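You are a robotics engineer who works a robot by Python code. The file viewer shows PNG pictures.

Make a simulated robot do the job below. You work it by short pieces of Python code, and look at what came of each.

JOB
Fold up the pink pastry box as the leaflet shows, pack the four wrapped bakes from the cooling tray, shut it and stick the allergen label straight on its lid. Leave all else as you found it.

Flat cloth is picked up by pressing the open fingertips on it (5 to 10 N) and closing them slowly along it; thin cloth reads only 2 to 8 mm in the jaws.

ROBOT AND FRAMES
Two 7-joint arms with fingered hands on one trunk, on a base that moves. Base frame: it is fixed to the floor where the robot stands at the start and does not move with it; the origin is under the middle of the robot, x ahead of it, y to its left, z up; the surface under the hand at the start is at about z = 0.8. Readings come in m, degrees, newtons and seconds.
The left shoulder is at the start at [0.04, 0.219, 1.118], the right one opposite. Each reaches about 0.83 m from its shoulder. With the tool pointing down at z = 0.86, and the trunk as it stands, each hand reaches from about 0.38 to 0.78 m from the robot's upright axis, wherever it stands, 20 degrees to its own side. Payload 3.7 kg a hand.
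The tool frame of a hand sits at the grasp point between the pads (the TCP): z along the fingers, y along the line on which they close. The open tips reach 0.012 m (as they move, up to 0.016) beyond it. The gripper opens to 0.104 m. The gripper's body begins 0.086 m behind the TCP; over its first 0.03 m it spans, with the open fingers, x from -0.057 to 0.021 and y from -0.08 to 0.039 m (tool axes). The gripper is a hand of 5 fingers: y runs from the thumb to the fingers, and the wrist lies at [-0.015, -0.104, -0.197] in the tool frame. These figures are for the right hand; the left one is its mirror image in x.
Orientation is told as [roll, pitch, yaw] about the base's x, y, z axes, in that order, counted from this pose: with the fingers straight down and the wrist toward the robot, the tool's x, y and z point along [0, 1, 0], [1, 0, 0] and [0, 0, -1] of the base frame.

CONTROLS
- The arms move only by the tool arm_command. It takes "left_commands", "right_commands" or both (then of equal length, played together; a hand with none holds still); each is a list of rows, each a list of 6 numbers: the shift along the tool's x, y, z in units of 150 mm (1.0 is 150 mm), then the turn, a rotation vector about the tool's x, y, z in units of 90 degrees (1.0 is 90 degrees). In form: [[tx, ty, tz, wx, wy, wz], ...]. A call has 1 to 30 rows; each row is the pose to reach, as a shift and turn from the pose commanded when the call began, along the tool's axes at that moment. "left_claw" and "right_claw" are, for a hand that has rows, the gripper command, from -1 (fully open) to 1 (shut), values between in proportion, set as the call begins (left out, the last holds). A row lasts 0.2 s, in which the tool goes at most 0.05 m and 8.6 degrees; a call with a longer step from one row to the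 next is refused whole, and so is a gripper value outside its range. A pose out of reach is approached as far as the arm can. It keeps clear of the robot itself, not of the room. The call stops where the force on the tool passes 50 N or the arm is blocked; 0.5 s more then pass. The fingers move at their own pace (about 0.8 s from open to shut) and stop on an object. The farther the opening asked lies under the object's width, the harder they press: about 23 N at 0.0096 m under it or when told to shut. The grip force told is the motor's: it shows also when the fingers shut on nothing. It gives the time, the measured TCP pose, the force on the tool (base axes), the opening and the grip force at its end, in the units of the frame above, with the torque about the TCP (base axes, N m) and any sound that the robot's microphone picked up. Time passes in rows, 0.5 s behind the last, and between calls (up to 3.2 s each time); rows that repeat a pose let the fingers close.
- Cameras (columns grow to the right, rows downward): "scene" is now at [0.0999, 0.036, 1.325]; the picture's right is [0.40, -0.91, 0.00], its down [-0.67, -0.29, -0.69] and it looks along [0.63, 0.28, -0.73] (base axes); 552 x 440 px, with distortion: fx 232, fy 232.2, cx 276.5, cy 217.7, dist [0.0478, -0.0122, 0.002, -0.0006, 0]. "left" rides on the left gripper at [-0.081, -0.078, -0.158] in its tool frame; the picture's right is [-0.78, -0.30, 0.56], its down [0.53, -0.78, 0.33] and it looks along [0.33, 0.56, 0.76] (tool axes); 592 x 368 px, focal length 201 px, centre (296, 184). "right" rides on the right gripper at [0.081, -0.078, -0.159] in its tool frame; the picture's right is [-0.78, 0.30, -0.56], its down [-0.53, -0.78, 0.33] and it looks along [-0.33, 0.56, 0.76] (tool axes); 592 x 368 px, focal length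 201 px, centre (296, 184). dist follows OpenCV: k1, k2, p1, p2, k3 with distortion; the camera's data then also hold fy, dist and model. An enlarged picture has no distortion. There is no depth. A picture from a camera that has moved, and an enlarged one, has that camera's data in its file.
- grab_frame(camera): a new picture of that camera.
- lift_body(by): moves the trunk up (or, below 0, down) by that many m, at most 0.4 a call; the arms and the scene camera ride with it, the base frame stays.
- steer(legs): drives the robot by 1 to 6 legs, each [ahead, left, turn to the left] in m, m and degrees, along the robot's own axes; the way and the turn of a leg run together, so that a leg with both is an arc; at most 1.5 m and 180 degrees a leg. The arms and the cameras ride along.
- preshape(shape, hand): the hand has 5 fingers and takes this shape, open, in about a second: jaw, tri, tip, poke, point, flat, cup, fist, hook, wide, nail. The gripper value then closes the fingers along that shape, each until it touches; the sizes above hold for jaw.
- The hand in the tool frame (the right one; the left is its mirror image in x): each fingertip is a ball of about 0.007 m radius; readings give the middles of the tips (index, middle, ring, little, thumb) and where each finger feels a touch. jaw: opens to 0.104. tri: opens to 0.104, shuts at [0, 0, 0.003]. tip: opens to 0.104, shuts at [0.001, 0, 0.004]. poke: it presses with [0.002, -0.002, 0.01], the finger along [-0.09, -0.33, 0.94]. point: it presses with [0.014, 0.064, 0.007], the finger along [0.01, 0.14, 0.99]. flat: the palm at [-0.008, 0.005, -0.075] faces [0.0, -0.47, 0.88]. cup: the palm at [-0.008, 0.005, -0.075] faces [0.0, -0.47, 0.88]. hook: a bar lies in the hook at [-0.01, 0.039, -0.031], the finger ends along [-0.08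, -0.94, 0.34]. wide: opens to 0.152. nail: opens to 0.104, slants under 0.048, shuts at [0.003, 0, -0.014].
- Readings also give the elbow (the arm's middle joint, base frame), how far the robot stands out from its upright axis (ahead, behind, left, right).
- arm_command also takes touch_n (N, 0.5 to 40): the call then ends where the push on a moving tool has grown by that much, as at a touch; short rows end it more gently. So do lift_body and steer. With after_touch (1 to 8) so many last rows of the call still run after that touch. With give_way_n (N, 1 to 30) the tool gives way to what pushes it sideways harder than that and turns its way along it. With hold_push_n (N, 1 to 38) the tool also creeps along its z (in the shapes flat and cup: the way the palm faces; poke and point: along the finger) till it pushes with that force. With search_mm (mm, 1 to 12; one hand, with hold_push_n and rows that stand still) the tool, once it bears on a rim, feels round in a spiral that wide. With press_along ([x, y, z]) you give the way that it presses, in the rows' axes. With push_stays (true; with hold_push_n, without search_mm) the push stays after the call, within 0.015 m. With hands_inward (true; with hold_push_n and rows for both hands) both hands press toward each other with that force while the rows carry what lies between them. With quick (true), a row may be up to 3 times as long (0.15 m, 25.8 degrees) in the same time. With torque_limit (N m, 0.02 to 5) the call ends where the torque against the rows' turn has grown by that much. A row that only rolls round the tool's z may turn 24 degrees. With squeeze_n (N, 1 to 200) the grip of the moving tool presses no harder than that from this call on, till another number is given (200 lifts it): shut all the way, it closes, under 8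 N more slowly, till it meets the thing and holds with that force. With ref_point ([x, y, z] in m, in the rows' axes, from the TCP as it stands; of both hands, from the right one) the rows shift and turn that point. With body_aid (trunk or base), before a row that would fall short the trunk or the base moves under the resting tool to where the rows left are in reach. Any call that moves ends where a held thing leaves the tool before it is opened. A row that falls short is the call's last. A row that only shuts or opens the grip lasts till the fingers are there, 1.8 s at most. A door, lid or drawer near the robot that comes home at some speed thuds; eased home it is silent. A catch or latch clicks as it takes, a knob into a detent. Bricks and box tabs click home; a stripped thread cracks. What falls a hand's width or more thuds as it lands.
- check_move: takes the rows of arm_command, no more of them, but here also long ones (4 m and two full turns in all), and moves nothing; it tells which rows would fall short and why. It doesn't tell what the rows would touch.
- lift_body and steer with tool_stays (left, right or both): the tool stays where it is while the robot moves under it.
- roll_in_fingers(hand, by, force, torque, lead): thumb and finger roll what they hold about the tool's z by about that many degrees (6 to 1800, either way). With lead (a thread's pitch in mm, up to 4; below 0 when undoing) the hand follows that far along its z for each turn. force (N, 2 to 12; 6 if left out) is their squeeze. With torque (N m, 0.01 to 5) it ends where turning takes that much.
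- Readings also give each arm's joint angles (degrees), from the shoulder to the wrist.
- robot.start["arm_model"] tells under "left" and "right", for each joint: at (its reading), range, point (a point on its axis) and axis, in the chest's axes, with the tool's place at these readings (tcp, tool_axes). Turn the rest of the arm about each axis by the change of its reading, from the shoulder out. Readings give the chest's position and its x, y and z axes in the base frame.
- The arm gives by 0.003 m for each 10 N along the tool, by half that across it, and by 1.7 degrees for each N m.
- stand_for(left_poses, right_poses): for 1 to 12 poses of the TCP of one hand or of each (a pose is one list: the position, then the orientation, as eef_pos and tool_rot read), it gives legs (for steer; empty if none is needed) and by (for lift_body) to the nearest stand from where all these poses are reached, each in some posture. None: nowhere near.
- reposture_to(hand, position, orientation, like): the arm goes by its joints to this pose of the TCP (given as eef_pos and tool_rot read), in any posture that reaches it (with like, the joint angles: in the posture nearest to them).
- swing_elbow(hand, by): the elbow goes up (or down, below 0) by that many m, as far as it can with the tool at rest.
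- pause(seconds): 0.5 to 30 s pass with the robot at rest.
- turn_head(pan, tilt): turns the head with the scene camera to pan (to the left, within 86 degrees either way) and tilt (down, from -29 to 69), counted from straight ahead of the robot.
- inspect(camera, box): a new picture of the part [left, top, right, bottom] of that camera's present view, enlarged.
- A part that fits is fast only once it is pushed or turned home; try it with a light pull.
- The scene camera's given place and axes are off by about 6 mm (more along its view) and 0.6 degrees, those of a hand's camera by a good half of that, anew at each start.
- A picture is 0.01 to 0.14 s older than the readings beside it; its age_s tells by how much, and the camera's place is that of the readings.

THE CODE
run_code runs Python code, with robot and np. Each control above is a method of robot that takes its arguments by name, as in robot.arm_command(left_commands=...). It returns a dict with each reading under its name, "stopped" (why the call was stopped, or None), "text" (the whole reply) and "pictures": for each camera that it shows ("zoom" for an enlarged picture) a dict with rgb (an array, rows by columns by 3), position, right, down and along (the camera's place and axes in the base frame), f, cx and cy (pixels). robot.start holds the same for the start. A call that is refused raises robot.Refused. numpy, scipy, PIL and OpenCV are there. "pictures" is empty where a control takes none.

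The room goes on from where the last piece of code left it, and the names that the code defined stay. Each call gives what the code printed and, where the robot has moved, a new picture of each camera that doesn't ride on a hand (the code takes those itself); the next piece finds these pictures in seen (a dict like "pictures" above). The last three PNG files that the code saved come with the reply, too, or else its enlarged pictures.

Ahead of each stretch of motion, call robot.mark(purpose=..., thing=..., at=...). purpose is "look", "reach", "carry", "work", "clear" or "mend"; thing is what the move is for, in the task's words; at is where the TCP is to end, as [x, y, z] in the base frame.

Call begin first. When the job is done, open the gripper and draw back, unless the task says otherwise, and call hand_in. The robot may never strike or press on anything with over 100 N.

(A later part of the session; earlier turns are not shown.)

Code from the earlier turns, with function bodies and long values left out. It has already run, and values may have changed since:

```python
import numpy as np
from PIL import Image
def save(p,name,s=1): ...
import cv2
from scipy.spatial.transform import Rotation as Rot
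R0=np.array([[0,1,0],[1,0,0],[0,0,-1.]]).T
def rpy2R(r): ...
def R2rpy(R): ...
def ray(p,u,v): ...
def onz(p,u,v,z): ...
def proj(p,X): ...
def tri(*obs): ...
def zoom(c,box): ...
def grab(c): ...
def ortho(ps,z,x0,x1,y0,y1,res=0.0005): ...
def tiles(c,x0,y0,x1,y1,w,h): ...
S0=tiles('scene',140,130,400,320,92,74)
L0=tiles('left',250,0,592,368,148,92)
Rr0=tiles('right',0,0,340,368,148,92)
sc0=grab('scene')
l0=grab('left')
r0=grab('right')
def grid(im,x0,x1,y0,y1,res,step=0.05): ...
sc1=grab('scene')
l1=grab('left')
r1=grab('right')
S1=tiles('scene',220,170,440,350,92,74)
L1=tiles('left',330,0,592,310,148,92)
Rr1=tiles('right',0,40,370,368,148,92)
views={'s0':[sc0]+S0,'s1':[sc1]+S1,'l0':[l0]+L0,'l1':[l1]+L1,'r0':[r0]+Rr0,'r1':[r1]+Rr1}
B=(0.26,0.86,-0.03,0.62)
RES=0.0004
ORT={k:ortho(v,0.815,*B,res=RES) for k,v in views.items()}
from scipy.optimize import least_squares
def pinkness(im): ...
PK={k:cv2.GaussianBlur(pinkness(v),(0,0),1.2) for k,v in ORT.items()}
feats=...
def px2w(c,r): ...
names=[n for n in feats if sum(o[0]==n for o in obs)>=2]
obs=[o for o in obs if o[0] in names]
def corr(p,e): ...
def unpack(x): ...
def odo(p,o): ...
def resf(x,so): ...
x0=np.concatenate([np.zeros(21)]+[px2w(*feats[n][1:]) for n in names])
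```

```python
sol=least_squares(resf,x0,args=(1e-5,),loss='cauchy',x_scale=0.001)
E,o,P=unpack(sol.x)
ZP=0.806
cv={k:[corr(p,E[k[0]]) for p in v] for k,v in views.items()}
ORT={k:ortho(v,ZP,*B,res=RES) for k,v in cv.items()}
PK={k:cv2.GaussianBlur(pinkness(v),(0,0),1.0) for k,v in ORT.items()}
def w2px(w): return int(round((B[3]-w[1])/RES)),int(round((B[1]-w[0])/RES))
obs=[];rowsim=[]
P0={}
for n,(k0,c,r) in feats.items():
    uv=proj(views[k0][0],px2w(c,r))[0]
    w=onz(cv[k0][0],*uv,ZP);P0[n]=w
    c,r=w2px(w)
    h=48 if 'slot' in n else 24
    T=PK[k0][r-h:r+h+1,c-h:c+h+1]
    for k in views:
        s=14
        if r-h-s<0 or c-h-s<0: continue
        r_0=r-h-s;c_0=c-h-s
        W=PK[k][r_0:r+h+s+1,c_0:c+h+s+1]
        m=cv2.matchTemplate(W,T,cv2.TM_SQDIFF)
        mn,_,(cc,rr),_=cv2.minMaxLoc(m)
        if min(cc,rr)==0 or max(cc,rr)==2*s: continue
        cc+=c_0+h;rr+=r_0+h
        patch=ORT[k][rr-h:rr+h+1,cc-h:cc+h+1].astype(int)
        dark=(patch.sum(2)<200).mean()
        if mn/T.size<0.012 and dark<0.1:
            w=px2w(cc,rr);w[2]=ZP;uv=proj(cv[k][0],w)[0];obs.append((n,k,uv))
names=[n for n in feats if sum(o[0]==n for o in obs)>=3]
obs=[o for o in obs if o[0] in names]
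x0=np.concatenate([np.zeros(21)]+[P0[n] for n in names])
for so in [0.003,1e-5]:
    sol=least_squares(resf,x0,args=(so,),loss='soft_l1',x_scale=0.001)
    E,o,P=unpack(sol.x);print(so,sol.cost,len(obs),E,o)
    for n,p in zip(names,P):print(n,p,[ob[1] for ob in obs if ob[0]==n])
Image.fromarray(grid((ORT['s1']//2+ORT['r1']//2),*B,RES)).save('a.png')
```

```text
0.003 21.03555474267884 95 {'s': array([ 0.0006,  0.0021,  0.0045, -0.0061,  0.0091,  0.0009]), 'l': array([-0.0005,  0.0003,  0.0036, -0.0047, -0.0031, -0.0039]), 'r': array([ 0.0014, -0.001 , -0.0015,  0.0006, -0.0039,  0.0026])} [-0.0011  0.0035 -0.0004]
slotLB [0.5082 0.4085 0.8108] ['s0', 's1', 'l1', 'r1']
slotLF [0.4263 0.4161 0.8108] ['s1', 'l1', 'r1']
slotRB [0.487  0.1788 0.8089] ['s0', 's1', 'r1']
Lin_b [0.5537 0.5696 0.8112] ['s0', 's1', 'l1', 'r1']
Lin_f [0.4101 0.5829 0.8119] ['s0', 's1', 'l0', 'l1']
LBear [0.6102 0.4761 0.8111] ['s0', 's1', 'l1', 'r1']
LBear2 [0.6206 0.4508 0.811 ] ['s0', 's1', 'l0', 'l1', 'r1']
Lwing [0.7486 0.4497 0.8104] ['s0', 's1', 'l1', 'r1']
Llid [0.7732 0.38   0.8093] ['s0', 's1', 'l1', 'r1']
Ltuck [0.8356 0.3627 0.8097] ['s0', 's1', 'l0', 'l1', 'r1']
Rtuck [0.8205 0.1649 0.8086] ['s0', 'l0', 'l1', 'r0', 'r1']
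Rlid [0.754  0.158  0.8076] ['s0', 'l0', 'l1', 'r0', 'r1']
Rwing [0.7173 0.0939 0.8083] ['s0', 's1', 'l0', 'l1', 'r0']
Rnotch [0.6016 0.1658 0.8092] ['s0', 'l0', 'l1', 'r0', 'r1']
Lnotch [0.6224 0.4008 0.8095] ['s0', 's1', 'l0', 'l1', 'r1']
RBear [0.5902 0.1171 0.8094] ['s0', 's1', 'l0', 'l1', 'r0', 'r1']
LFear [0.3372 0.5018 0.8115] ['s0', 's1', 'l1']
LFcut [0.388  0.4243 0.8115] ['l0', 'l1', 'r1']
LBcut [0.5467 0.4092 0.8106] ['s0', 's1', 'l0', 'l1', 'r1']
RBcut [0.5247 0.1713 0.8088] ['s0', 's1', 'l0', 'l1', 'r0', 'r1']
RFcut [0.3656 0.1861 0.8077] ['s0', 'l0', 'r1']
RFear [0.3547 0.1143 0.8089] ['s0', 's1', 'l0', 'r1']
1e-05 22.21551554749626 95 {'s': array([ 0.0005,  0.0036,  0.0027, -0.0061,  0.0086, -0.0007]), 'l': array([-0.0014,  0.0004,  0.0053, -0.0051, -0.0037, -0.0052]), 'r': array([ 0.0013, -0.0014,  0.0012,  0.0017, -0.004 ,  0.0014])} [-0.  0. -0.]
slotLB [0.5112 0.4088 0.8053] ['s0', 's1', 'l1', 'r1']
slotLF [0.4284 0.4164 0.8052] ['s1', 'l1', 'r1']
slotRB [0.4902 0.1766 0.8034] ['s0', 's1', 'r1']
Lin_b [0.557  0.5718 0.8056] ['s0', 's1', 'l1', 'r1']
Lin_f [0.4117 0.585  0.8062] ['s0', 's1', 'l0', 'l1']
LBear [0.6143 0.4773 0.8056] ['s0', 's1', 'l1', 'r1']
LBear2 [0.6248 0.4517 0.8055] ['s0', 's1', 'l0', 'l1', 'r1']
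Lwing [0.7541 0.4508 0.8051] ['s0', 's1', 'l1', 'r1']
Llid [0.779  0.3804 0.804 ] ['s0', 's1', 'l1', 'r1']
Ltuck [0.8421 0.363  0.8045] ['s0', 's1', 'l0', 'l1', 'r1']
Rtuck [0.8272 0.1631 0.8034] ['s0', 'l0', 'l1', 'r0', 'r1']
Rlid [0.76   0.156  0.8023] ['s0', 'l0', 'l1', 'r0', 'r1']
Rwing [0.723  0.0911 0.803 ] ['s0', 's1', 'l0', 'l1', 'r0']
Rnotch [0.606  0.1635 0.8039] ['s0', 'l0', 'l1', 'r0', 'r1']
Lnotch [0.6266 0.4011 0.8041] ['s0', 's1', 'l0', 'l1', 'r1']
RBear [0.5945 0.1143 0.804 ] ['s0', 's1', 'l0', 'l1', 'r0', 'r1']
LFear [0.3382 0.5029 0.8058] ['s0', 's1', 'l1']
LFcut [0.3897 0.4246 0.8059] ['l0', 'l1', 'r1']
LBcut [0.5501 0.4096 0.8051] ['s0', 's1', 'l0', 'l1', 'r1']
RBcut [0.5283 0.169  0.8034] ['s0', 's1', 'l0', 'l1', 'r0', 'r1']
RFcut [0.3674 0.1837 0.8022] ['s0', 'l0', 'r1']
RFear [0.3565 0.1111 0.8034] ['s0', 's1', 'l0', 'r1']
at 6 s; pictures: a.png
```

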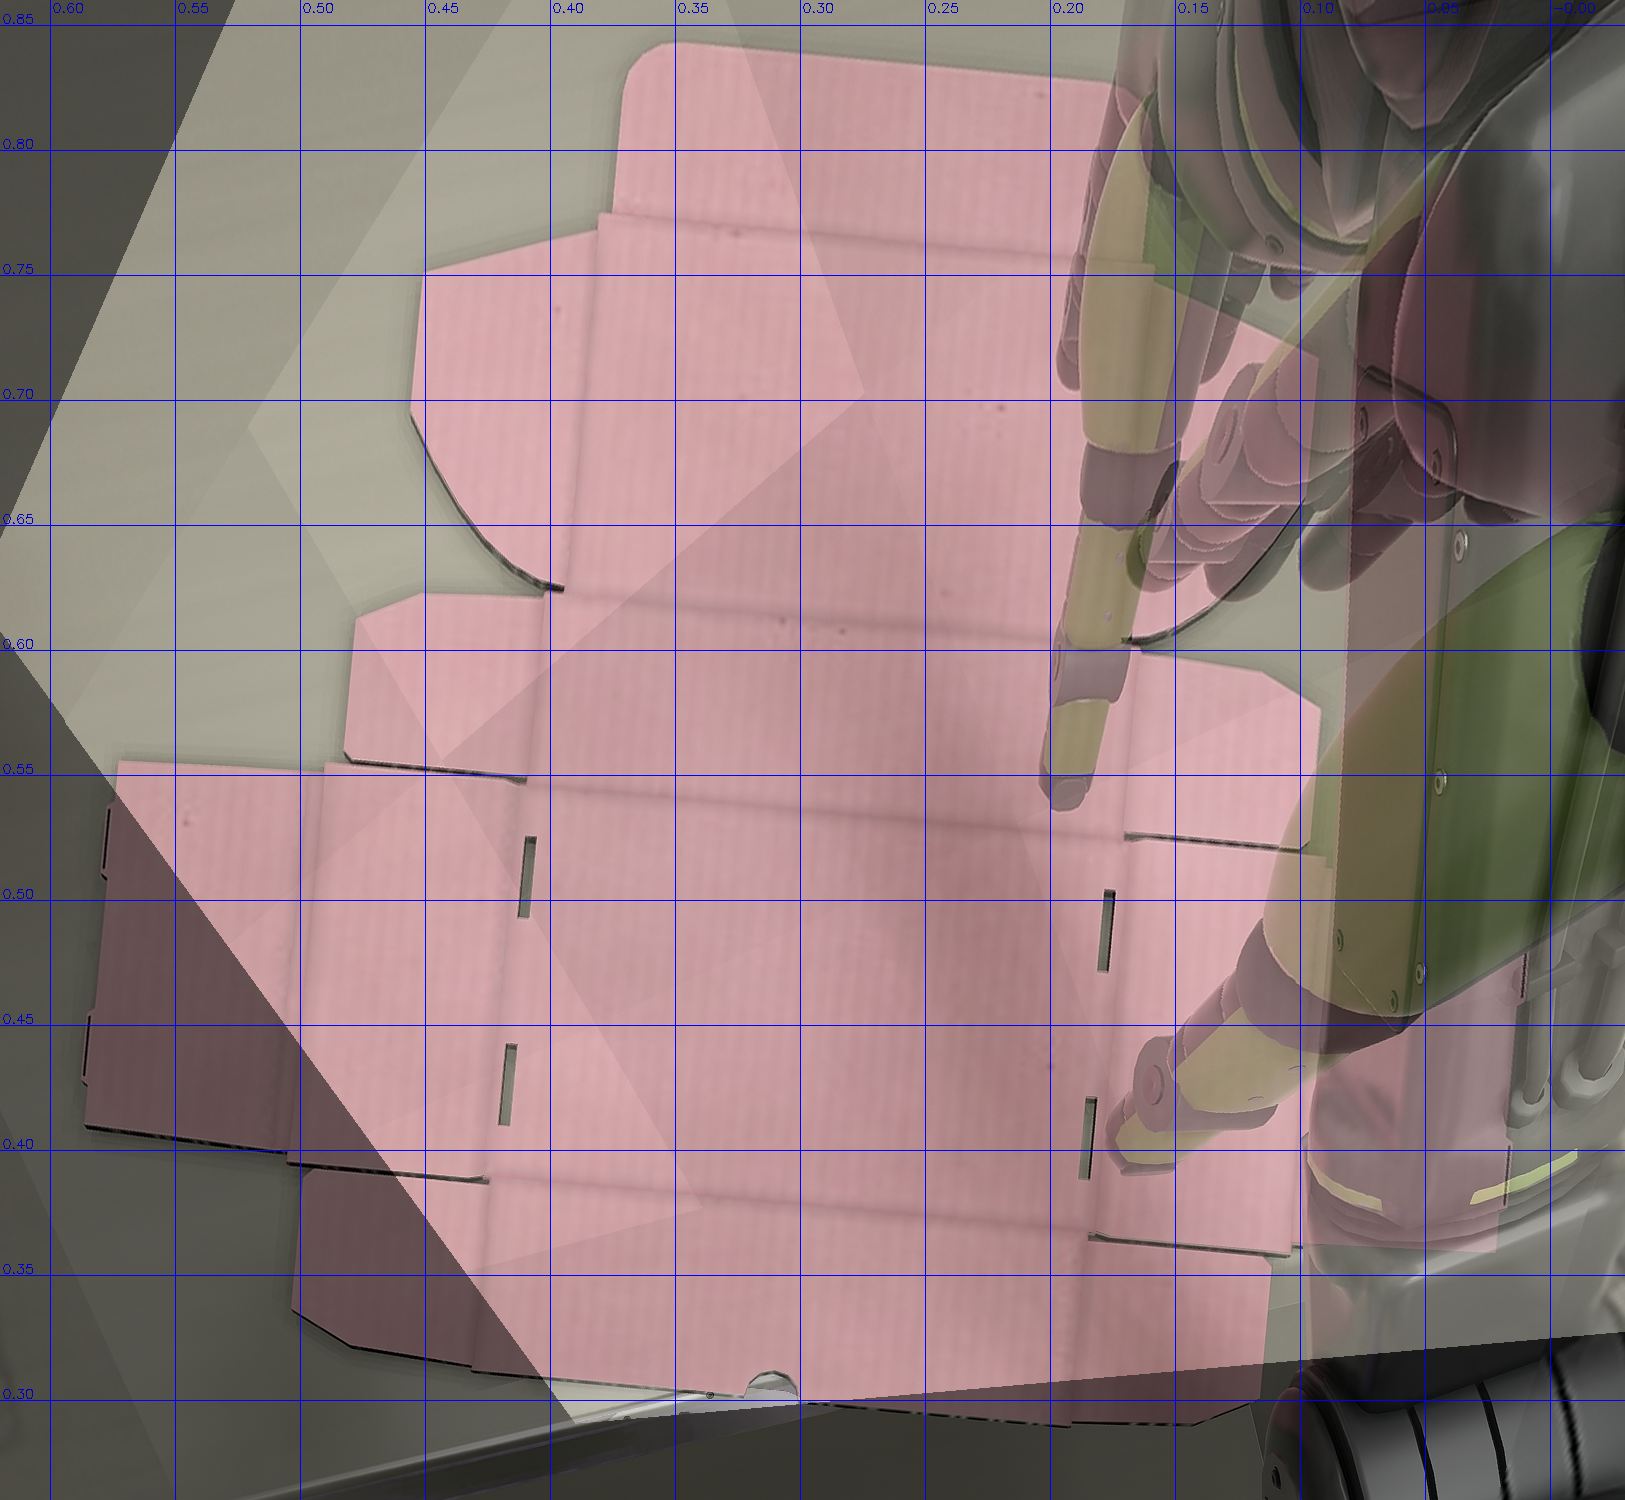

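```python
CE={'s':E['s'].copy(),'l':E['l'].copy(),'r':E['r'].copy()}
def C(p,c): return corr(p,CE[c[0]])
BOX={'c':np.array([0.4593,0.2965,0.8045]),'yaw':-5.17}
def Rb(): return Rot.from_euler('z',BOX['yaw'],degrees=True).as_matrix()
def b2w(p): return np.asarray(p,float)@Rb().T+BOX['c']
def w2b(p): return (np.asarray(p,float)-BOX['c'])@Rb()
def orthob(ps,h,u0,u1,v0,v1,res=0.0004,step=0.02,lab=True):
    us=np.arange(u1,u0,-res);vs=np.arange(v1,v0,-res)
    U,V=np.meshgrid(us,vs,indexing='ij')
    P=b2w(np.stack([U.ravel(),V.ravel(),np.full(U.size,h)],1))
    out=np.zeros(U.shape+(3,),np.uint8)
    for p in ps:
        uv=proj(p,P).reshape(U.shape+(2,)).astype(np.float32)
        hh,w=p['rgb'].shape[:2]
        m=(uv[...,0]>=1)&(uv[...,0]<w-2)&(uv[...,1]>=1)&(uv[...,1]<hh-2)&(((P-p['position'])@p['along']).reshape(U.shape)>0)
        im=cv2.remap(p['rgb'],uv[...,0],uv[...,1],cv2.INTER_CUBIC);out[m]=im[m]
    if lab:
        for x in np.arange(np.ceil(u0/step)*step,u1,step):
            r=int(round((u1-x)/res)); cv2.putText(out,'%.2f'%x,(2,r-2),0,0.4,(0,0,200),1)
            for y in np.arange(np.ceil(v0/step)*step,v1,step):
                c=int(round((v1-y)/res)); cv2.drawMarker(out,(c,r),(0,0,255),cv2.MARKER_CROSS,7,1)
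        for y in np.arange(np.ceil(v0/step)*step,v1,step):
            c=int(round((v1-y)/res)); cv2.putText(out,'%.2f'%y,(c-14,12),0,0.38,(0,0,200),1)
    return out
Image.fromarray(orthob([C(p,'s') for p in views['s0']],0,-0.2,0.4,-0.31,0.31)).save('a.png')
save(zoom('scene',[100,290,460,440]),'b.png',2)
save(zoom('right',[60,140,160,235]),'c.png',2)
s1c=C(sc1,'s');s0c=C(sc0,'s')
for z in [0.2,0.25,0.3,0.35]:
    print(z,'chassis',onz(s1c,272,418,z),onz(s0c,288,386,z),'shelf',onz(s1c,200,373,z),onz(s1c,380,374,z),onz(s0c,200,328,z),onz(s0c,300,347,z))
print(onz(s1c,156,382,0),onz(s1c,411,388,0))
print([onz(s1c,u,v,0.802) for u,v in [(80,310),(300,311),(500,322),(548,323),(250,167)]])
```

```text
0.2 chassis [0.1845 0.4053 0.2   ] [0.2591 0.0467 0.2   ] shelf [0.2447 0.7272 0.2   ] [0.4272 0.0127 0.2   ] [0.2965 0.4885 0.2   ] [0.4039 0.0482 0.2   ]
0.25 chassis [0.1781 0.4032 0.25  ] [0.252  0.0462 0.25  ] shelf [0.2356 0.7109 0.25  ] [0.41   0.0281 0.25  ] [0.2877 0.4683 0.25  ] [0.3903 0.0476 0.25  ]
0.3 chassis [0.1717 0.4012 0.3   ] [0.2449 0.0457 0.3   ] shelf [0.2265 0.6946 0.3   ] [0.3928 0.0435 0.3   ] [0.2789 0.448  0.3   ] [0.3767 0.047  0.3   ]
0.35 chassis [0.1653 0.3992 0.35  ] [0.2378 0.0452 0.35  ] shelf [0.2174 0.6783 0.35  ] [0.3757 0.0589 0.35  ] [0.2701 0.4278 0.35  ] [0.3631 0.0465 0.35  ]
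[0.201 0.974 0.   ] [ 0.4769 -0.1825  0.    ]
[array([0.1826, 0.8537, 0.802 ]), array([0.3009, 0.3665, 0.802 ]), array([ 0.3942, -0.0642,  0.802 ]), array([ 0.4198, -0.164 ,  0.802 ]), array([0.886 , 0.6931, 0.802 ])]
at 6 s; pictures: a.png, b.png, c.png
```

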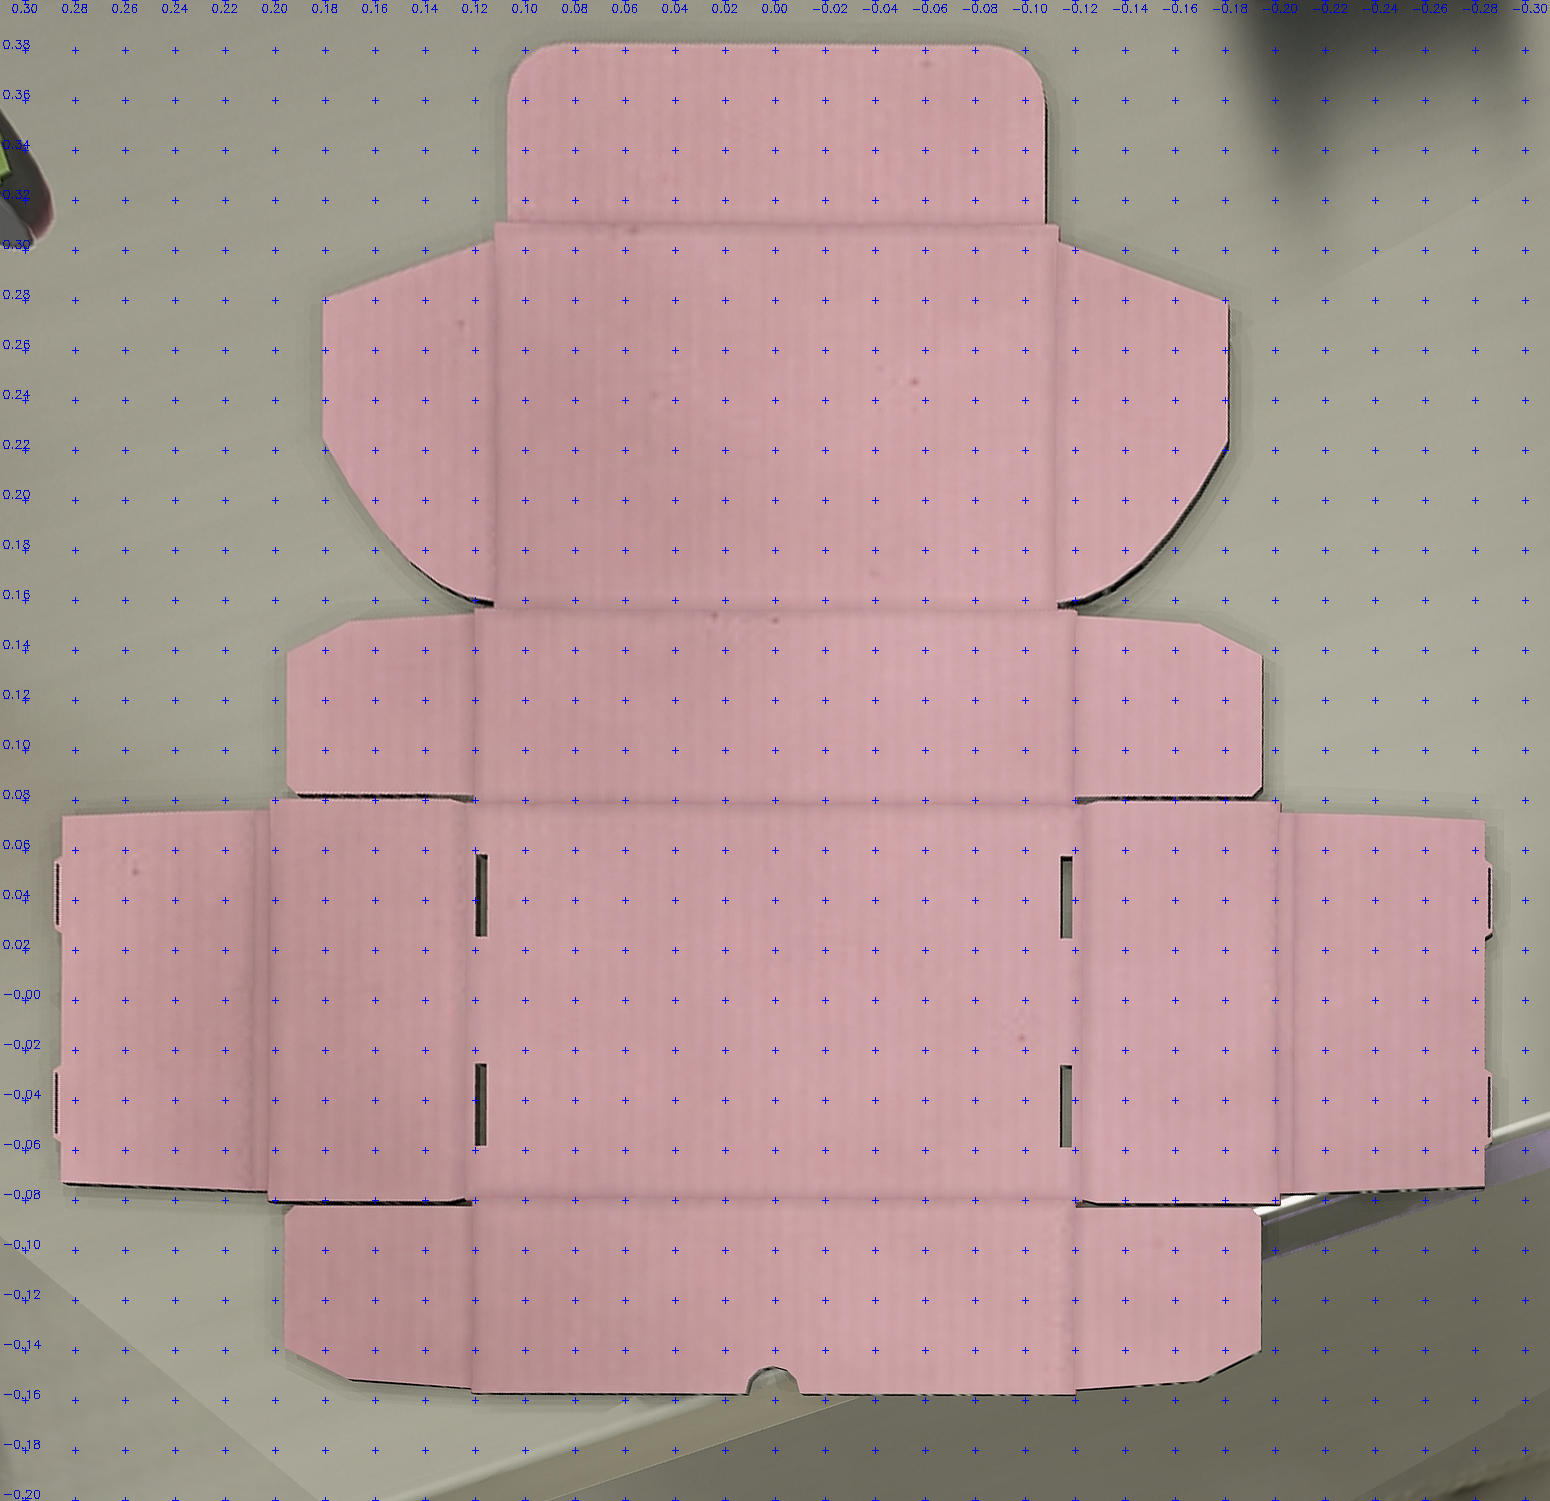

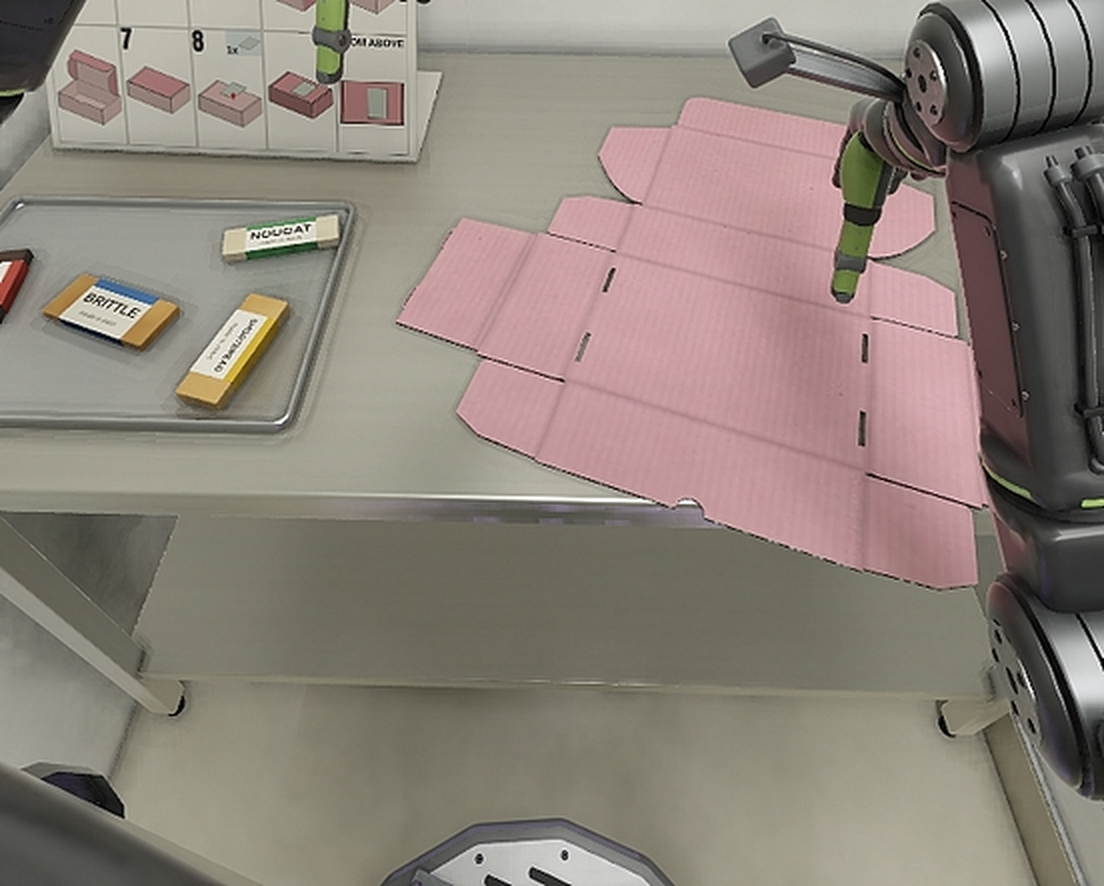

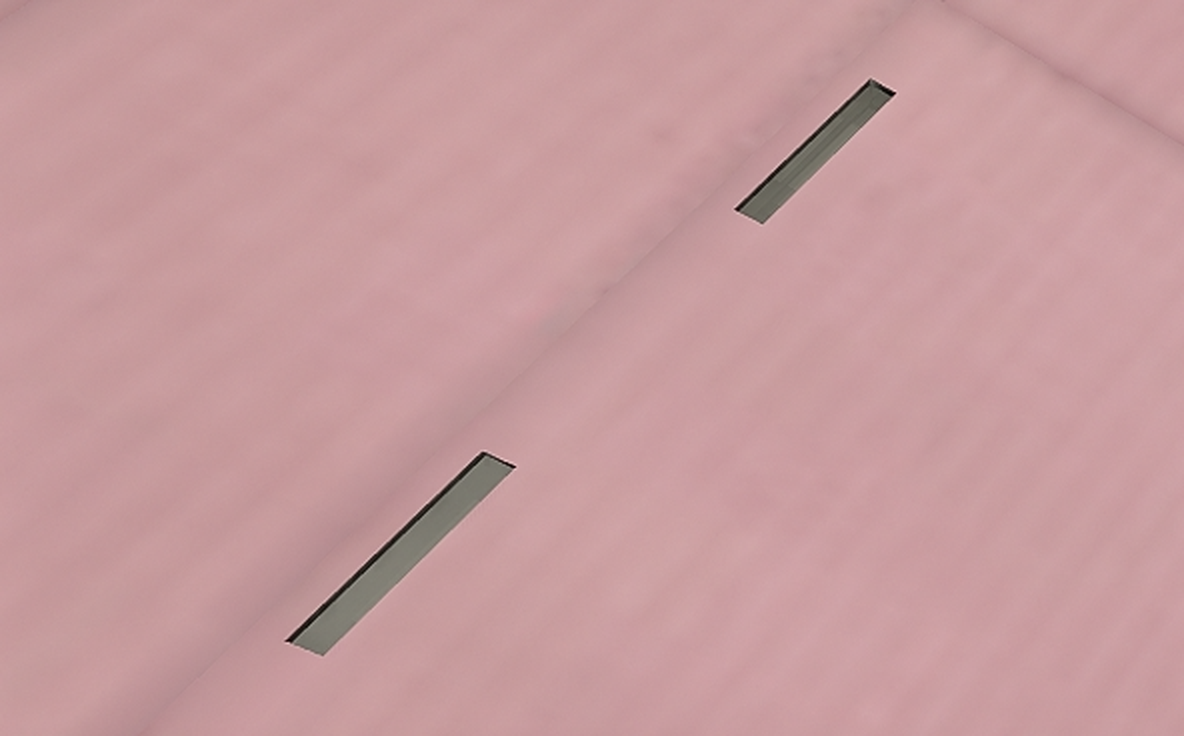

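```python
AM=robot.start['arm_model']
ST={'r':r}
def upd(r):
    if 'left_eef_pos' in r: ST['r']=r
    return r
def fk(h,q,pts=False):
    m=AM[h];R=np.eye(3);t=np.zeros(3);P=[]
    for i in range(7):
        a=np.array(m['axis'][i]);p=np.array(m['point'][i])
        P.append(R@p+t)
        Ri=Rot.from_rotvec(a/np.linalg.norm(a)*np.radians(q[i]-m['at'][i])).as_matrix()
        t=R@(p-Ri@p)+t;R=R@Ri
    T=np.array(m['tool_axes']).T
    return (R@np.array(m['tcp'])+t,R@T,np.array(P)) if pts else (R@np.array(m['tcp'])+t,R@T)
def chest(dx=0,dz=0,dy=0):
    r=ST['r'];A=np.array(r['chest axes']);c=np.array(r['chest position'])
    if A[0,1]*np.sin(np.radians(r['robot x, y, heading'][2]))>0: A=A.T
    return c+A[:,0]*dx+A[:,1]*dy+np.array([0,0,dz]),A
def ik(h,p,R,q0=None,dx=0,dz=0,dy=0,w=0.0005):
    c,A=chest(dx,dz,dy);pc=A.T@(p-c);Rc=A.T@R
    q0=np.array(ST['r'][h+'_joint angles'] if q0 is None else q0,float)
    rg=np.array(AM[h]['range']);q0=np.clip(q0,rg[:,0]+.5,rg[:,1]-.5)
    def f(q):
        pp,RR=fk(h,q)
        return np.concatenate([(pp-pc)*10,Rot.from_matrix(RR@Rc.T).as_rotvec(),w*np.radians(q-q0)*10])
    s=least_squares(f,q0,bounds=(rg[:,0],rg[:,1]),x_scale=30,max_nfev=60)
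    e=f(s.x);_,_,P=fk(h,s.x,True)
    return s.x,np.linalg.norm(e[:3])/10,np.degrees(np.linalg.norm(e[3:6])),P@A.T+c
for h in ['left','right']:
    c,A=chest();p,R=fk(h,r[h+'_joint angles']);print(A@p+c,r[h+'_eef_pos'],R2rpy(A@R))
def Rh(yaw,tilt=0,side=0):
    # tool rotation in the box frame: yaw about z; tilt>0 leans the fingers toward tool +y (wrist sinks); side about tool y
    return Rot.from_euler('z',yaw,degrees=True).as_matrix()@R0@Rot.from_euler('x',-tilt,degrees=True).as_matrix()@Rot.from_euler('y',side,degrees=True).as_matrix()
print(Rh(0,30))
tests=[('side nail',[0,-0.28,0.01],Rh(90,20)),('side pinch',[-0.01,-0.12,0.03],Rh(90)),('side high',[-0.01,-0.1,0.15],Rh(90)),('wing nail',[0.25,-0.17,0.01],Rh(70,20)),('wing nail 45',[0.19,-0.15,0.01],Rh(45,20)),
('under lid',[0.14,-0.2,0.03],Rh(70,20)),('front',[-0.16,-0.08,0.0],Rh(20,30)),('front0',[-0.16,-0.08,0.0],Rh(0,0)),('wing far',[0.28,-0.13,0.01],Rh(0,0))]
for dx,dz in [(0,0),(0.07,0),(0.07,0.05),(0.07,0.1)]:
    print(dx,dz)
    for n,p,R in tests:
        q,e,a,P=ik('right',b2w(p),Rb()@R,dx=dx,dz=dz);print('  ',n,q.round(0),round(e,3),round(a,1),'elbow',w2b(P[3]).round(2))
```

```text
Traceback (most recent call last):
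  File "code13", line 31, in <module>
    c,A=chest();p,R=fk(h,r[h+'_joint angles']);print(A@p+c,r[h+'_eef_pos'],R2rpy(A@R))
        ~~~~~^^
  File "code13", line 17, in chest
    r=ST['r'];A=np.array(r['chest axes']);c=np.array(r['chest position'])
                         ~^^^^^^^^^^^^^^
TypeError: 'int' object is not subscriptable
at 6 s; pictures: none, as the robot has not moved
```

```python
rr_=robot.grab_frame(camera='scene');print(rr_.keys())
if 'left_eef_pos' in rr_: ST['r']=rr_
else:
    ST['r']={'left_eef_pos':[0.4486,0.5778,1.0807],'left_tool_rot':[0.1,0.1,-5.4],'left_joint angles':[71.8,49.1,-30.8,108.2,61.1,-109.3,36.0],
    'right_eef_pos':[0.4571,0.2378,0.9639],'right_tool_rot':[0.0,0.1,-5.5],'right_joint angles':[50.8,-3.4,-26.0,101.4,3.3,-115.3,27.5],
    'robot x, y, heading':[-0.0682,0.3358,-5.5],'chest position':[-0.0652,0.3374,1.1177],'chest axes':[[0.9957,-0.0929,-0.0026],[0.0929,0.9957,0.0001],[0.0025,-0.0003,1.0]]}
r=ST['r']
def chest(dx=0,dz=0,dy=0):
    r=ST['r'];A=np.array(r['chest axes']).T;c=np.array(r['chest position'])
    return c+A[:,0]*dx+A[:,1]*dy+np.array([0,0,dz]),A
for h in ['left','right']:
    c,A=chest();p,R=fk(h,r[h+'_joint angles']);print(A@p+c,r[h+'_eef_pos'],R2rpy(A@R))
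def Rh(yaw,tilt=0,side=0):
    return Rot.from_euler('z',yaw,degrees=True).as_matrix()@R0@Rot.from_euler('x',-tilt,degrees=True).as_matrix()@Rot.from_euler('y',side,degrees=True).as_matrix()
print(Rh(0,30))
tests=[('side nail',[0,-0.28,0.01],Rh(90,20)),('side pinch',[-0.01,-0.12,0.03],Rh(90)),('side high',[-0.01,-0.1,0.15],Rh(90)),('wing nail',[0.25,-0.17,0.01],Rh(70,20)),('wing nail 45',[0.19,-0.15,0.01],Rh(45,20)),
('under lid',[0.14,-0.2,0.03],Rh(70,20)),('front',[-0.16,-0.08,0.0],Rh(20,30)),('front0',[-0.16,-0.08,0.0],Rh(0,0)),('wing far',[0.28,-0.13,0.01],Rh(0,0))]
for dx,dz in [(0,0),(0.07,0),(0.07,0.05),(0.07,0.1)]:
    print(dx,dz)
    for n,p,R in tests:
        q,e,a,P=ik('right',b2w(p),Rb()@R,dx=dx,dz=dz);print('  ',n,q.round(0),round(e,3),round(a,1),'elbow',w2b(P[3]).round(2))
```

```text
dict_keys(['stopped', 'text', 'taken', 'pictures'])
[0.447  0.5759 1.0829] [0.4486, 0.5778, 1.0807] [ 0.0407  0.0022 -5.4155]
[0.4556 0.2355 0.9665] [0.4571, 0.2378, 0.9639] [ 0.0744  0.0437 -5.4041]
[[ 0.     0.866  0.5  ]
 [ 1.     0.     0.   ]
 [ 0.     0.5   -0.866]]
0 0
   side nail [  48.   18.   14.   50.   59. -115.  -94.] 0.0 0.0 elbow [-0.25 -0.33  0.13]
   side pinch [  44.    7.  -11.   77.   53. -108.  -64.] 0.0 0.0 elbow [-0.26 -0.26  0.1 ]
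   side high [  57.    7.  -14.   79.   61. -115.  -50.] 0.0 0.0 elbow [-0.21 -0.26  0.16]
   wing nail [ 72.   6.  -6.   8.  67. -48. -96.] 0.025 24.4 elbow [-0.18 -0.26  0.23]
   wing nail 45 [ 59.   4.   4.  34.  47. -59. -63.] 0.0 0.0 elbow [-0.21 -0.25  0.17]
   under lid [ 73.  12.  -1.   8.  63. -78. -93.] 0.001 1.1 elbow [-0.19 -0.3   0.24]
   front [ -6.  32. -41. 138. -19. -54.  41.] 0.0 0.0 elbow [-0.5  -0.38  0.04]
   front0 [  13.   11.  -40.  132.   -7. -107.   39.] 0.0 0.0 elbow [-0.4  -0.28  0.01]
   wing far [ 74.  -5. -42.   8.  26. -28.  20.] 0.024 16.3 elbow [-0.18 -0.19  0.24]
0.07 0
   side nail [  31.   23.   11.   75.   76. -115.  -81.] 0.0 0.0 elbow [-0.25 -0.36  0.08]
   side pinch [  33.    9.  -10.   97.   56. -112.  -56.] 0.0 0.0 elbow [-0.23 -0.28  0.06]
   side high [  50.   14.  -18.   99.   71. -115.  -36.] 0.0 0.0 elbow [-0.17 -0.3   0.13]
   wing nail [ 72.   9.  -9.   8.  69. -65. -94.] 0.008 9.3 elbow [-0.11 -0.27  0.23]
   wing nail 45 [ 40.   7.  -1.  68.  47. -68. -49.] 0.0 0.0 elbow [-0.2  -0.26  0.09]
   under lid [ 47.  10.  11.  59.  56. -95. -73.] 0.0 0.0 elbow [-0.18 -0.29  0.11]
   front [ 12.  48. -79. 144. -43. -70.  72.] 0.002 1.1 elbow [-0.37 -0.45  0.09]
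   front0 [   9.   16.  -51.  143.  -13. -112.   46.] 0.0 0.0 elbow [-0.36 -0.3   0.01]
   wing far [ 73.  -5. -20.  16.  10. -52.  13.] 0.0 0.0 elbow [-0.11 -0.19  0.24]
0.07 0.05
   side nail [  30.   19.   16.   69.   67. -115.  -91.] 0.0 0.0 elbow [-0.25 -0.34  0.11]
   side pinch [  30.   16.  -18.   94.   60. -101.  -58.] 0.0 0.0 elbow [-0.25 -0.31  0.11]
   side high [  42.   10.  -14.   99.   63. -115.  -44.] 0.0 0.0 elbow [-0.19 -0.28  0.15]
   wing nail [ 67.   8. -13.   8.  76. -59. -98.] 0.011 12.4 elbow [-0.12 -0.27  0.26]
   wing nail 45 [ 38.   6.   0.  62.  49. -63. -56.] 0.0 0.0 elbow [-0.21 -0.26  0.13]
   under lid [ 45.  10.  11.  53.  55. -91. -80.] 0.0 0.0 elbow [-0.19 -0.29  0.16]
   front [ -7.  43. -61. 136. -46. -55.  68.] 0.0 0.0 elbow [-0.44 -0.43  0.12]
   front0 [   2.   20.  -51.  137.  -16. -100.   49.] 0.0 0.0 elbow [-0.4  -0.32  0.06]
   wing far [ 72.  -5. -43.   8.  30. -39.  16.] 0.003 2.3 elbow [-0.12 -0.19  0.28]
0.07 0.1
   side nail [  30.   17.   17.   60.   62. -111. -100.] 0.0 0.0 elbow [-0.25 -0.33  0.16]
   side pinch [ 27.  18. -22.  89.  61. -93. -62.] 0.0 0.0 elbow [-0.26 -0.32  0.15]
   side high [  36.    7.  -11.   98.   56. -114.  -52.] 0.0 0.0 elbow [-0.22 -0.26  0.17]
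   wing nail [  63.    7.   -7.    8.   72.  -52. -103.] 0.016 16.4 elbow [-0.13 -0.26  0.29]
   wing nail 45 [ 38.   4.   3.  52.  51. -58. -65.] 0.0 0.0 elbow [-0.21 -0.25  0.18]
   under lid [ 45.   9.  12.  43.  55. -85. -89.] 0.0 0.0 elbow [-0.18 -0.28  0.21]
   front [ -4.  43. -67. 126. -54. -52.  80.] 0.0 0.0 elbow [-0.43 -0.43  0.17]
   front0 [ -1.  23. -52. 130. -17. -89.  54.] 0.0 0.0 elbow [-0.41 -0.33  0.11]
   wing far [ 67.  -5. -45.   7.  28. -30.  20.] 0.008 6.2 elbow [-0.12 -0.19  0.3 ]
at 6 s; pictures: none, as the robot has not moved
```

```python
from scipy.interpolate import PchipInterpolator, CubicSpline
from scipy.spatial.transform import Slerp
CMD={}
def meas(h):
    r=ST['r'];return np.array(r[h+'_eef_pos'],float),rpy2R(r[h+'_tool_rot'])
def cur(h):
    return CMD[h] if h in CMD else meas(h)
def curb(h):
    p,R=meas(h);return w2b(p),Rb().T@R
def W(p,R,off=(0,0,0)):
    # box-frame pose with the tool point 'off' at p -> world TCP pose
    Rw=Rb()@R;return b2w(p)-Rw@np.array(off,float),Rw
def torows(h,poses):
    p0,R_=cur(h)
    return [list(map(float,np.concatenate([R_.T@(p-p0)/0.15,Rot.from_matrix(R_.T@R).as_rotvec()/(np.pi/2)]))) for p,R in poses]
def dense(start,wps,v,w):
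    ps=[start]+list(wps)
    P=np.array([p for p,R in ps]);Rs=[R for p,R in ps]
    d=[max(np.linalg.norm(P[i+1]-P[i])/v,np.degrees(Rot.from_matrix(Rs[i].T@Rs[i+1]).magnitude())/w,1e-3) for i in range(len(ps)-1)]
    t=np.concatenate([[0],np.cumsum(d)])
    Rm=Rs[len(Rs)//2] if len(Rs)>2 else Rs[0]
    rv=np.array([Rot.from_matrix(Rm.T@R).as_rotvec() for R in Rs])
    Pb=P@Rb()
    fp=PchipInterpolator(t,Pb);fr=PchipInterpolator(t,rv)
    return t[-1],lambda s:(fp(s*t[-1])@Rb().T,Rm@Rot.from_rotvec(fr(s*t[-1])).as_matrix())
def ease(n):
    w=np.ones(n)
    if n>=4: w[0]=0.6;w[-1]=0.5
    if n>=8: w[1]=0.9;w[-2]=0.85
    return np.cumsum(w)/w.sum()
def okrows(start,poses):
    a=[start]+poses
    return all(np.linalg.norm(a[i+1][0]-a[i][0])<0.0485 and np.degrees(Rot.from_matrix(a[i][1].T@a[i+1][1]).magnitude())<8.35 for i in range(len(poses)))
def plan(L=None,R=None,v=0.2,w=38):
    D={h:dense(cur(h),wp,v,w) for h,wp in [('left',L),('right',R)] if wp}
    n=max(1,int(np.ceil(max(T for T,f in D.values())/0.2)))
    while True:
        out={h:[f(s) for s in ease(n)] for h,(T,f) in D.items()}
        if all(okrows(cur(h),out[h]) for h in out): return out
        n+=1
def brief(r):
    s='t=%.1f stopped=%s'%(r.get('clock',0),r['stopped'])
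    for h in ['left','right']:
        p=w2b(r[h+'_eef_pos']);f=np.array(r[h+'_contact_force'])@Rb()
        s+='\n %s p=%s rpy=%s F=%s gap=%.4f gf=%.1f q=%s'%(h[0],p.round(4),R2rpy(Rb().T@rpy2R(r[h+'_tool_rot'])).round(1),f.round(1),r[h+'_finger_gap'],r[h+'_finger_force'],np.round(r[h+'_joint angles']).astype(int))
    known=('clock','left_eef','left_tool','left_contact','left_wrist','left_finger_','left_shape','left_fingertips','left_joint','left_elbow','right_eef','right_tool','right_contact','right_wrist','right_finger_','right_shape','right_fingertips','right_joint','right_elbow','trunk','robot x','stands','chest','head')
    for l in r['text'].split('\n'):
        if not l.startswith(known): s+='\n # '+l
    print(s)
def run(out,lc=None,rc=None,hold=0,quiet=False,**kw):
    out={h:ps+[ps[-1]]*hold for h,ps in out.items()}
    n=len(next(iter(out.values())))
    k=int(np.ceil(n/30));cuts=np.linspace(0,n,k+1).round().astype(int)
    for a,b in zip(cuts[:-1],cuts[1:]):
        args={h+'_commands':torows(h,ps[a:b]) for h,ps in out.items()}
        if lc is not None: args['left_claw']=float(lc)
        if rc is not None: args['right_claw']=float(rc)
        r=upd(robot.arm_command(**args,**kw))
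        special=r['stopped'] or any(x in kw for x in ['hold_push_n','give_way_n','body_aid'])
        for h,ps in out.items():
            if special or np.linalg.norm(ps[b-1][0]-meas(h)[0])>0.008: CMD.pop(h,None)
            else: CMD[h]=ps[b-1]
        if r['stopped']: break
    if not quiet: brief(r)
    return r
def go(L=None,R=None,v=0.2,w=38,**kw): return run(plan(L,R,v,w),**kw)
def chk(L=None,R=None,shift=(0,0,0)):
    a={}
    for h,wp in [('left',L),('right',R)]:
        if wp: a[h+'_commands']=torows(h,[(p-Rb()@np.array(shift,float),R_) for p,R_ in wp])
    if len(a)==2:
        n=max(len(x) for x in a.values());a={k:x+[x[-1]]*(n-len(x)) for k,x in a.items()}
    print(robot.check_move(**a)['text'])
def claw(gap): return float(np.clip(1-2*gap/0.104,-1,1))
def mark(p,t,at): robot.mark(purpose=p,thing=t,at=[float(x) for x in at])
TH=np.array([0,-0.0595,0.002])
def fw(a,r=0.062,v=-0.085,off=0.0095):
    a=np.radians(a);return [-0.079-r*np.cos(a)-off*np.sin(a),v,-0.0015+r*np.sin(a)-off*np.cos(a)]
for yaw,tilt in [(30,40),(40,40),(20,40)]:
    Rf=Rh(yaw,tilt)
    wp=[W([-0.185,-0.11,0.05],Rf,TH),W([-0.175,-0.11,-0.03],Rf,TH),W([-0.142,-0.09,-0.035],Rf,TH),W(fw(10),Rf,TH),W(fw(60),Rh(yaw,35),TH),W(fw(120),Rh(yaw,20),TH)]
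    print(yaw,tilt);chk(R=wp,shift=(0.07,0,0.06))
chk(L=[W([0,0.24,0.01],Rh(-20))],shift=(0.07,0,0.06))
```

```text
30 40
right hand would fall short: row 1, 2 (row 1: joint 4 at its end (1 is at the shoulder); short by 0.095 m and 19.0 degrees; another posture of the arm reaches the last pose; with body_aid the robot looks for a place from which the rows are in reach)
right fingertips at the last pose, as now bent (base frame): [[0.423, 0.276, 0.843], [0.431, 0.261, 0.842], [0.437, 0.245, 0.846], [0.436, 0.228, 0.863], [0.325, 0.224, 0.804]]
40 40
right hand would fall short: row 1 (row 1: joint 4 at its end (1 is at the shoulder); short by 0.087 m and 19.0 degrees; another posture of the arm reaches the last pose; with body_aid the robot looks for a place from which the rows are in reach)
right fingertips at the last pose, as now bent (base frame): [[0.412, 0.292, 0.843], [0.423, 0.279, 0.842], [0.432, 0.264, 0.846], [0.433, 0.247, 0.863], [0.325, 0.224, 0.804]]
20 40
right hand would fall short: row 1, 2 (row 1: joint 4 at its end (1 is at the shoulder); short by 0.094 m and 17.0 degrees; another posture of the arm reaches the last pose; with body_aid the robot looks for a place from which the rows are in reach)
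right fingertips at the last pose, as now bent (base frame): [[0.43, 0.258, 0.843], [0.436, 0.242, 0.842], [0.439, 0.225, 0.846], [0.435, 0.208, 0.863], [0.325, 0.224, 0.804]]
every row is in reach
left fingertips at the last pose, as now bent (base frame): [[0.461, 0.512, 0.753], [0.469, 0.527, 0.752], [0.477, 0.542, 0.756], [0.48, 0.557, 0.775], [0.357, 0.567, 0.753]]
at 6 s; pictures: scene
```

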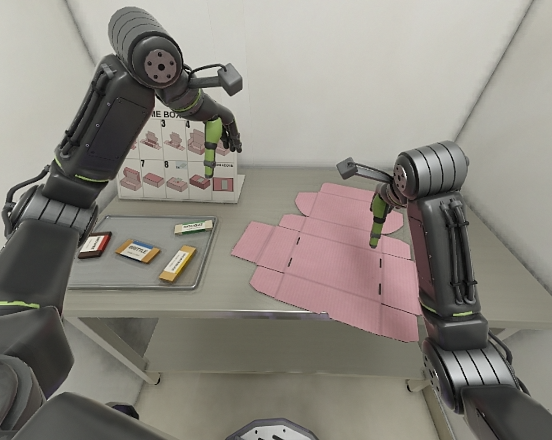

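```python
for sh in [(0.04,0,0.06),(0.04,0,0.09)]:
  for yaw,tilt in [(30,40),(45,40)]:
    Rf=Rh(yaw,tilt)
    wp=[W([-0.178,-0.11,0.02],Rf,TH),W([-0.172,-0.11,-0.025],Rf,TH),W([-0.142,-0.09,-0.035],Rf,TH),W(fw(10),Rf,TH),W(fw(60),Rh(yaw,35),TH),W(fw(120),Rh(yaw,20),TH)]
    print(sh,yaw,tilt);chk(R=wp,shift=sh)
    print([ik('right',p,R_,dx=sh[0],dz=sh[2])[0].round() for p,R_ in wp[:1]])
  chk(R=[W([0.21,-0.145,0.01],Rh(50,15))],shift=sh)
  print(ik('right',*W([0.21,-0.145,0.01],Rh(50,15)),dx=sh[0],dz=sh[2])[:3])
  print(ik('right',*W([0.0,-0.27,0.01],Rh(90,15)),dx=sh[0],dz=sh[2])[:3])
  print(ik('right',*W([0.0,-0.1,0.15],Rh(90,0)),dx=sh[0],dz=sh[2])[:3])
```

```text
(0.04, 0, 0.06) 30 40
every row is in reach
right fingertips at the last pose, as now bent (base frame): [[0.453, 0.273, 0.843], [0.461, 0.258, 0.842], [0.467, 0.242, 0.846], [0.466, 0.225, 0.863], [0.355, 0.221, 0.804]]
[array([-22.,  33., -26., 136.,  -9., -25.,  26.])]
(0.04, 0, 0.06) 45 40
every row is in reach
right fingertips at the last pose, as now bent (base frame): [[0.436, 0.297, 0.843], [0.448, 0.284, 0.842], [0.458, 0.27, 0.846], [0.461, 0.254, 0.863], [0.355, 0.221, 0.804]]
[array([-10.,  49., -35., 132.,   5., -15.,  26.])]
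every row is in reach
right fingertips at the last pose, as now bent (base frame): [[0.651, 0.182, 0.769], [0.663, 0.171, 0.768], [0.675, 0.158, 0.772], [0.681, 0.142, 0.79], [0.575, 0.098, 0.74]]
(array([ 61.8196,   2.9892,   6.5729,  18.7824,  45.9562, -56.937 , -74.9554]), np.float64(2.3946906576032683e-05), np.float64(0.023919089551238986))
(array([  35.1442,   17.221 ,   12.1835,   62.8465,   59.926 , -111.4844,  -92.8703]), np.float64(2.717322014884214e-06), np.float64(0.00448694895084291))
(array([  45.5617,    5.7918,  -10.9923,   88.392 ,   55.9524, -114.9978,  -52.7523]), np.float64(1.2222843195905566e-06), np.float64(0.0027257126673753134))
(0.04, 0, 0.09) 30 40
every row is in reach
right fingertips at the last pose, as now bent (base frame): [[0.453, 0.273, 0.813], [0.461, 0.258, 0.812], [0.467, 0.242, 0.816], [0.466, 0.225, 0.833], [0.355, 0.221, 0.774]]
[array([-24.,  30., -26., 130., -10., -19.,  24.])]
(0.04, 0, 0.09) 45 40
every row is in reach
right fingertips at the last pose, as now bent (base frame): [[0.436, 0.297, 0.813], [0.448, 0.284, 0.812], [0.458, 0.27, 0.816], [0.461, 0.254, 0.833], [0.355, 0.221, 0.774]]
[array([-11.,  47., -36., 127.,   2., -11.,  26.])]
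right hand would fall short: row 1 (row 1: the arm is stretched; short by 0.008 m and 1.0 degrees; the last pose is in reach with the trunk moved by -0.05 m; with body_aid the robot looks for a place from which the rows are in reach)
right fingertips at the last pose, as now bent (base frame): [[0.651, 0.182, 0.739], [0.663, 0.171, 0.738], [0.675, 0.158, 0.742], [0.68, 0.142, 0.76], [0.575, 0.098, 0.71]]
(array([ 64.2023,   3.8052,  -2.87  ,   7.6995,  59.7546, -48.7571, -82.772 ]), np.float64(0.0018563387464227), np.float64(1.8639781033211231))
(array([  34.5918,   17.2921,   11.2412,   57.8762,   59.0955, -107.9525,  -97.4064]), np.float64(7.343443843305058e-06), np.float64(0.004989304744596655))
(array([  42.551 ,    7.2117,  -12.7321,   87.6231,   55.8836, -111.063 ,  -55.0909]), np.float64(2.871763357030052e-06), np.float64(0.002974028330154412))
at 6 s; pictures: scene
```

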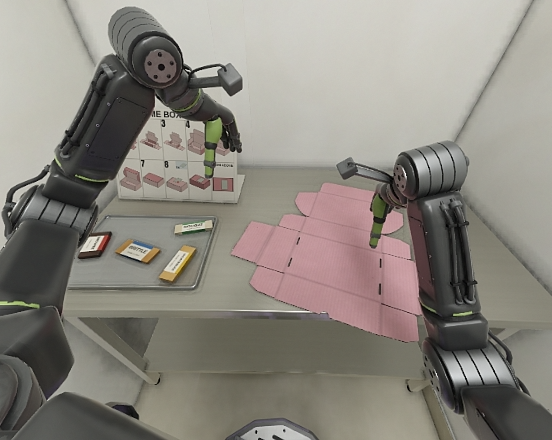

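```python
mark('reach','pink pastry box',b2w([0,0.24,0.02]))
upd(robot.steer(legs=[[0.05,-0.005,0]]))
upd(robot.lift_body(by=0.06))
upd(robot.turn_head(pan=0,tilt=52))
r=upd(robot.preshape(shape='nail',hand='right'));CMD.clear();brief(r);print(r['right_fingertips'],r['robot x, y, heading'],r['chest position'])
Rf=Rh(35,40)
r=go(L=[W([0.0,0.245,0.022],Rh(-20))],R=[W([-0.12,-0.10,0.10],Rh(22,25),TH),W([-0.178,-0.11,0.022],Rf,TH)],v=0.22)
def pics(names='abc',cams=('scene','left','right')):
    out={}
    for n,c in zip(names,cams):
        p=grab(c);save(p,n+'.png',2);out[c[0]]=C(p,c)
    return out
P_=pics()
```

```text
t=10.5 stopped=None
 l p=[0.0132 0.2762 0.3355] rpy=[ 0.   0.1 -0.1] F=[ 0.2  0.  -0.1] gap=0.1035 gf=0.0 q=[  72   50  -31  108   61 -109   36]
 r p=[ 0.0522 -0.0625  0.221 ] rpy=[-0.1  0.1 -0.2] F=[ 0.1 -0.2  0.3] gap=0.1032 gf=0.1 q=[  51   -4  -26  102    3 -115   28]
[[0.0003, 0.0585, 0.003], [-0.0092, -0.0039, -0.046], [-0.0251, -0.0077, -0.0527], [-0.0377, -0.0086, -0.0566], [0.0006, -0.0586, 0.0021]] [-0.0181, 0.3278, -5.3] [-0.0166, 0.3288, 1.1787]
t=13.6 stopped=None
 l p=[0.003  0.2408 0.0229] rpy=[  0.1   0.  -20.1] F=[ 0.2 -0.3  0.6] gap=0.1035 gf=0.1 q=[ 29  55 -41 108  47 -59  21]
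 r p=[-0.1437 -0.0876  0.0626] rpy=[ -0.2 -39.9  35.3] F=[ 0.  -0.3 -0.3] gap=0.1041 gf=0.1 q=[-19  42 -31 137 -14 -23  37]
 # left joints allow a turn about the tool's z of: [180.0, -80.0]
 # right joints allow a turn about the tool's z of: [40.0, -90.0]
at 14 s; pictures: scene, a.png, b.png, c.png
```

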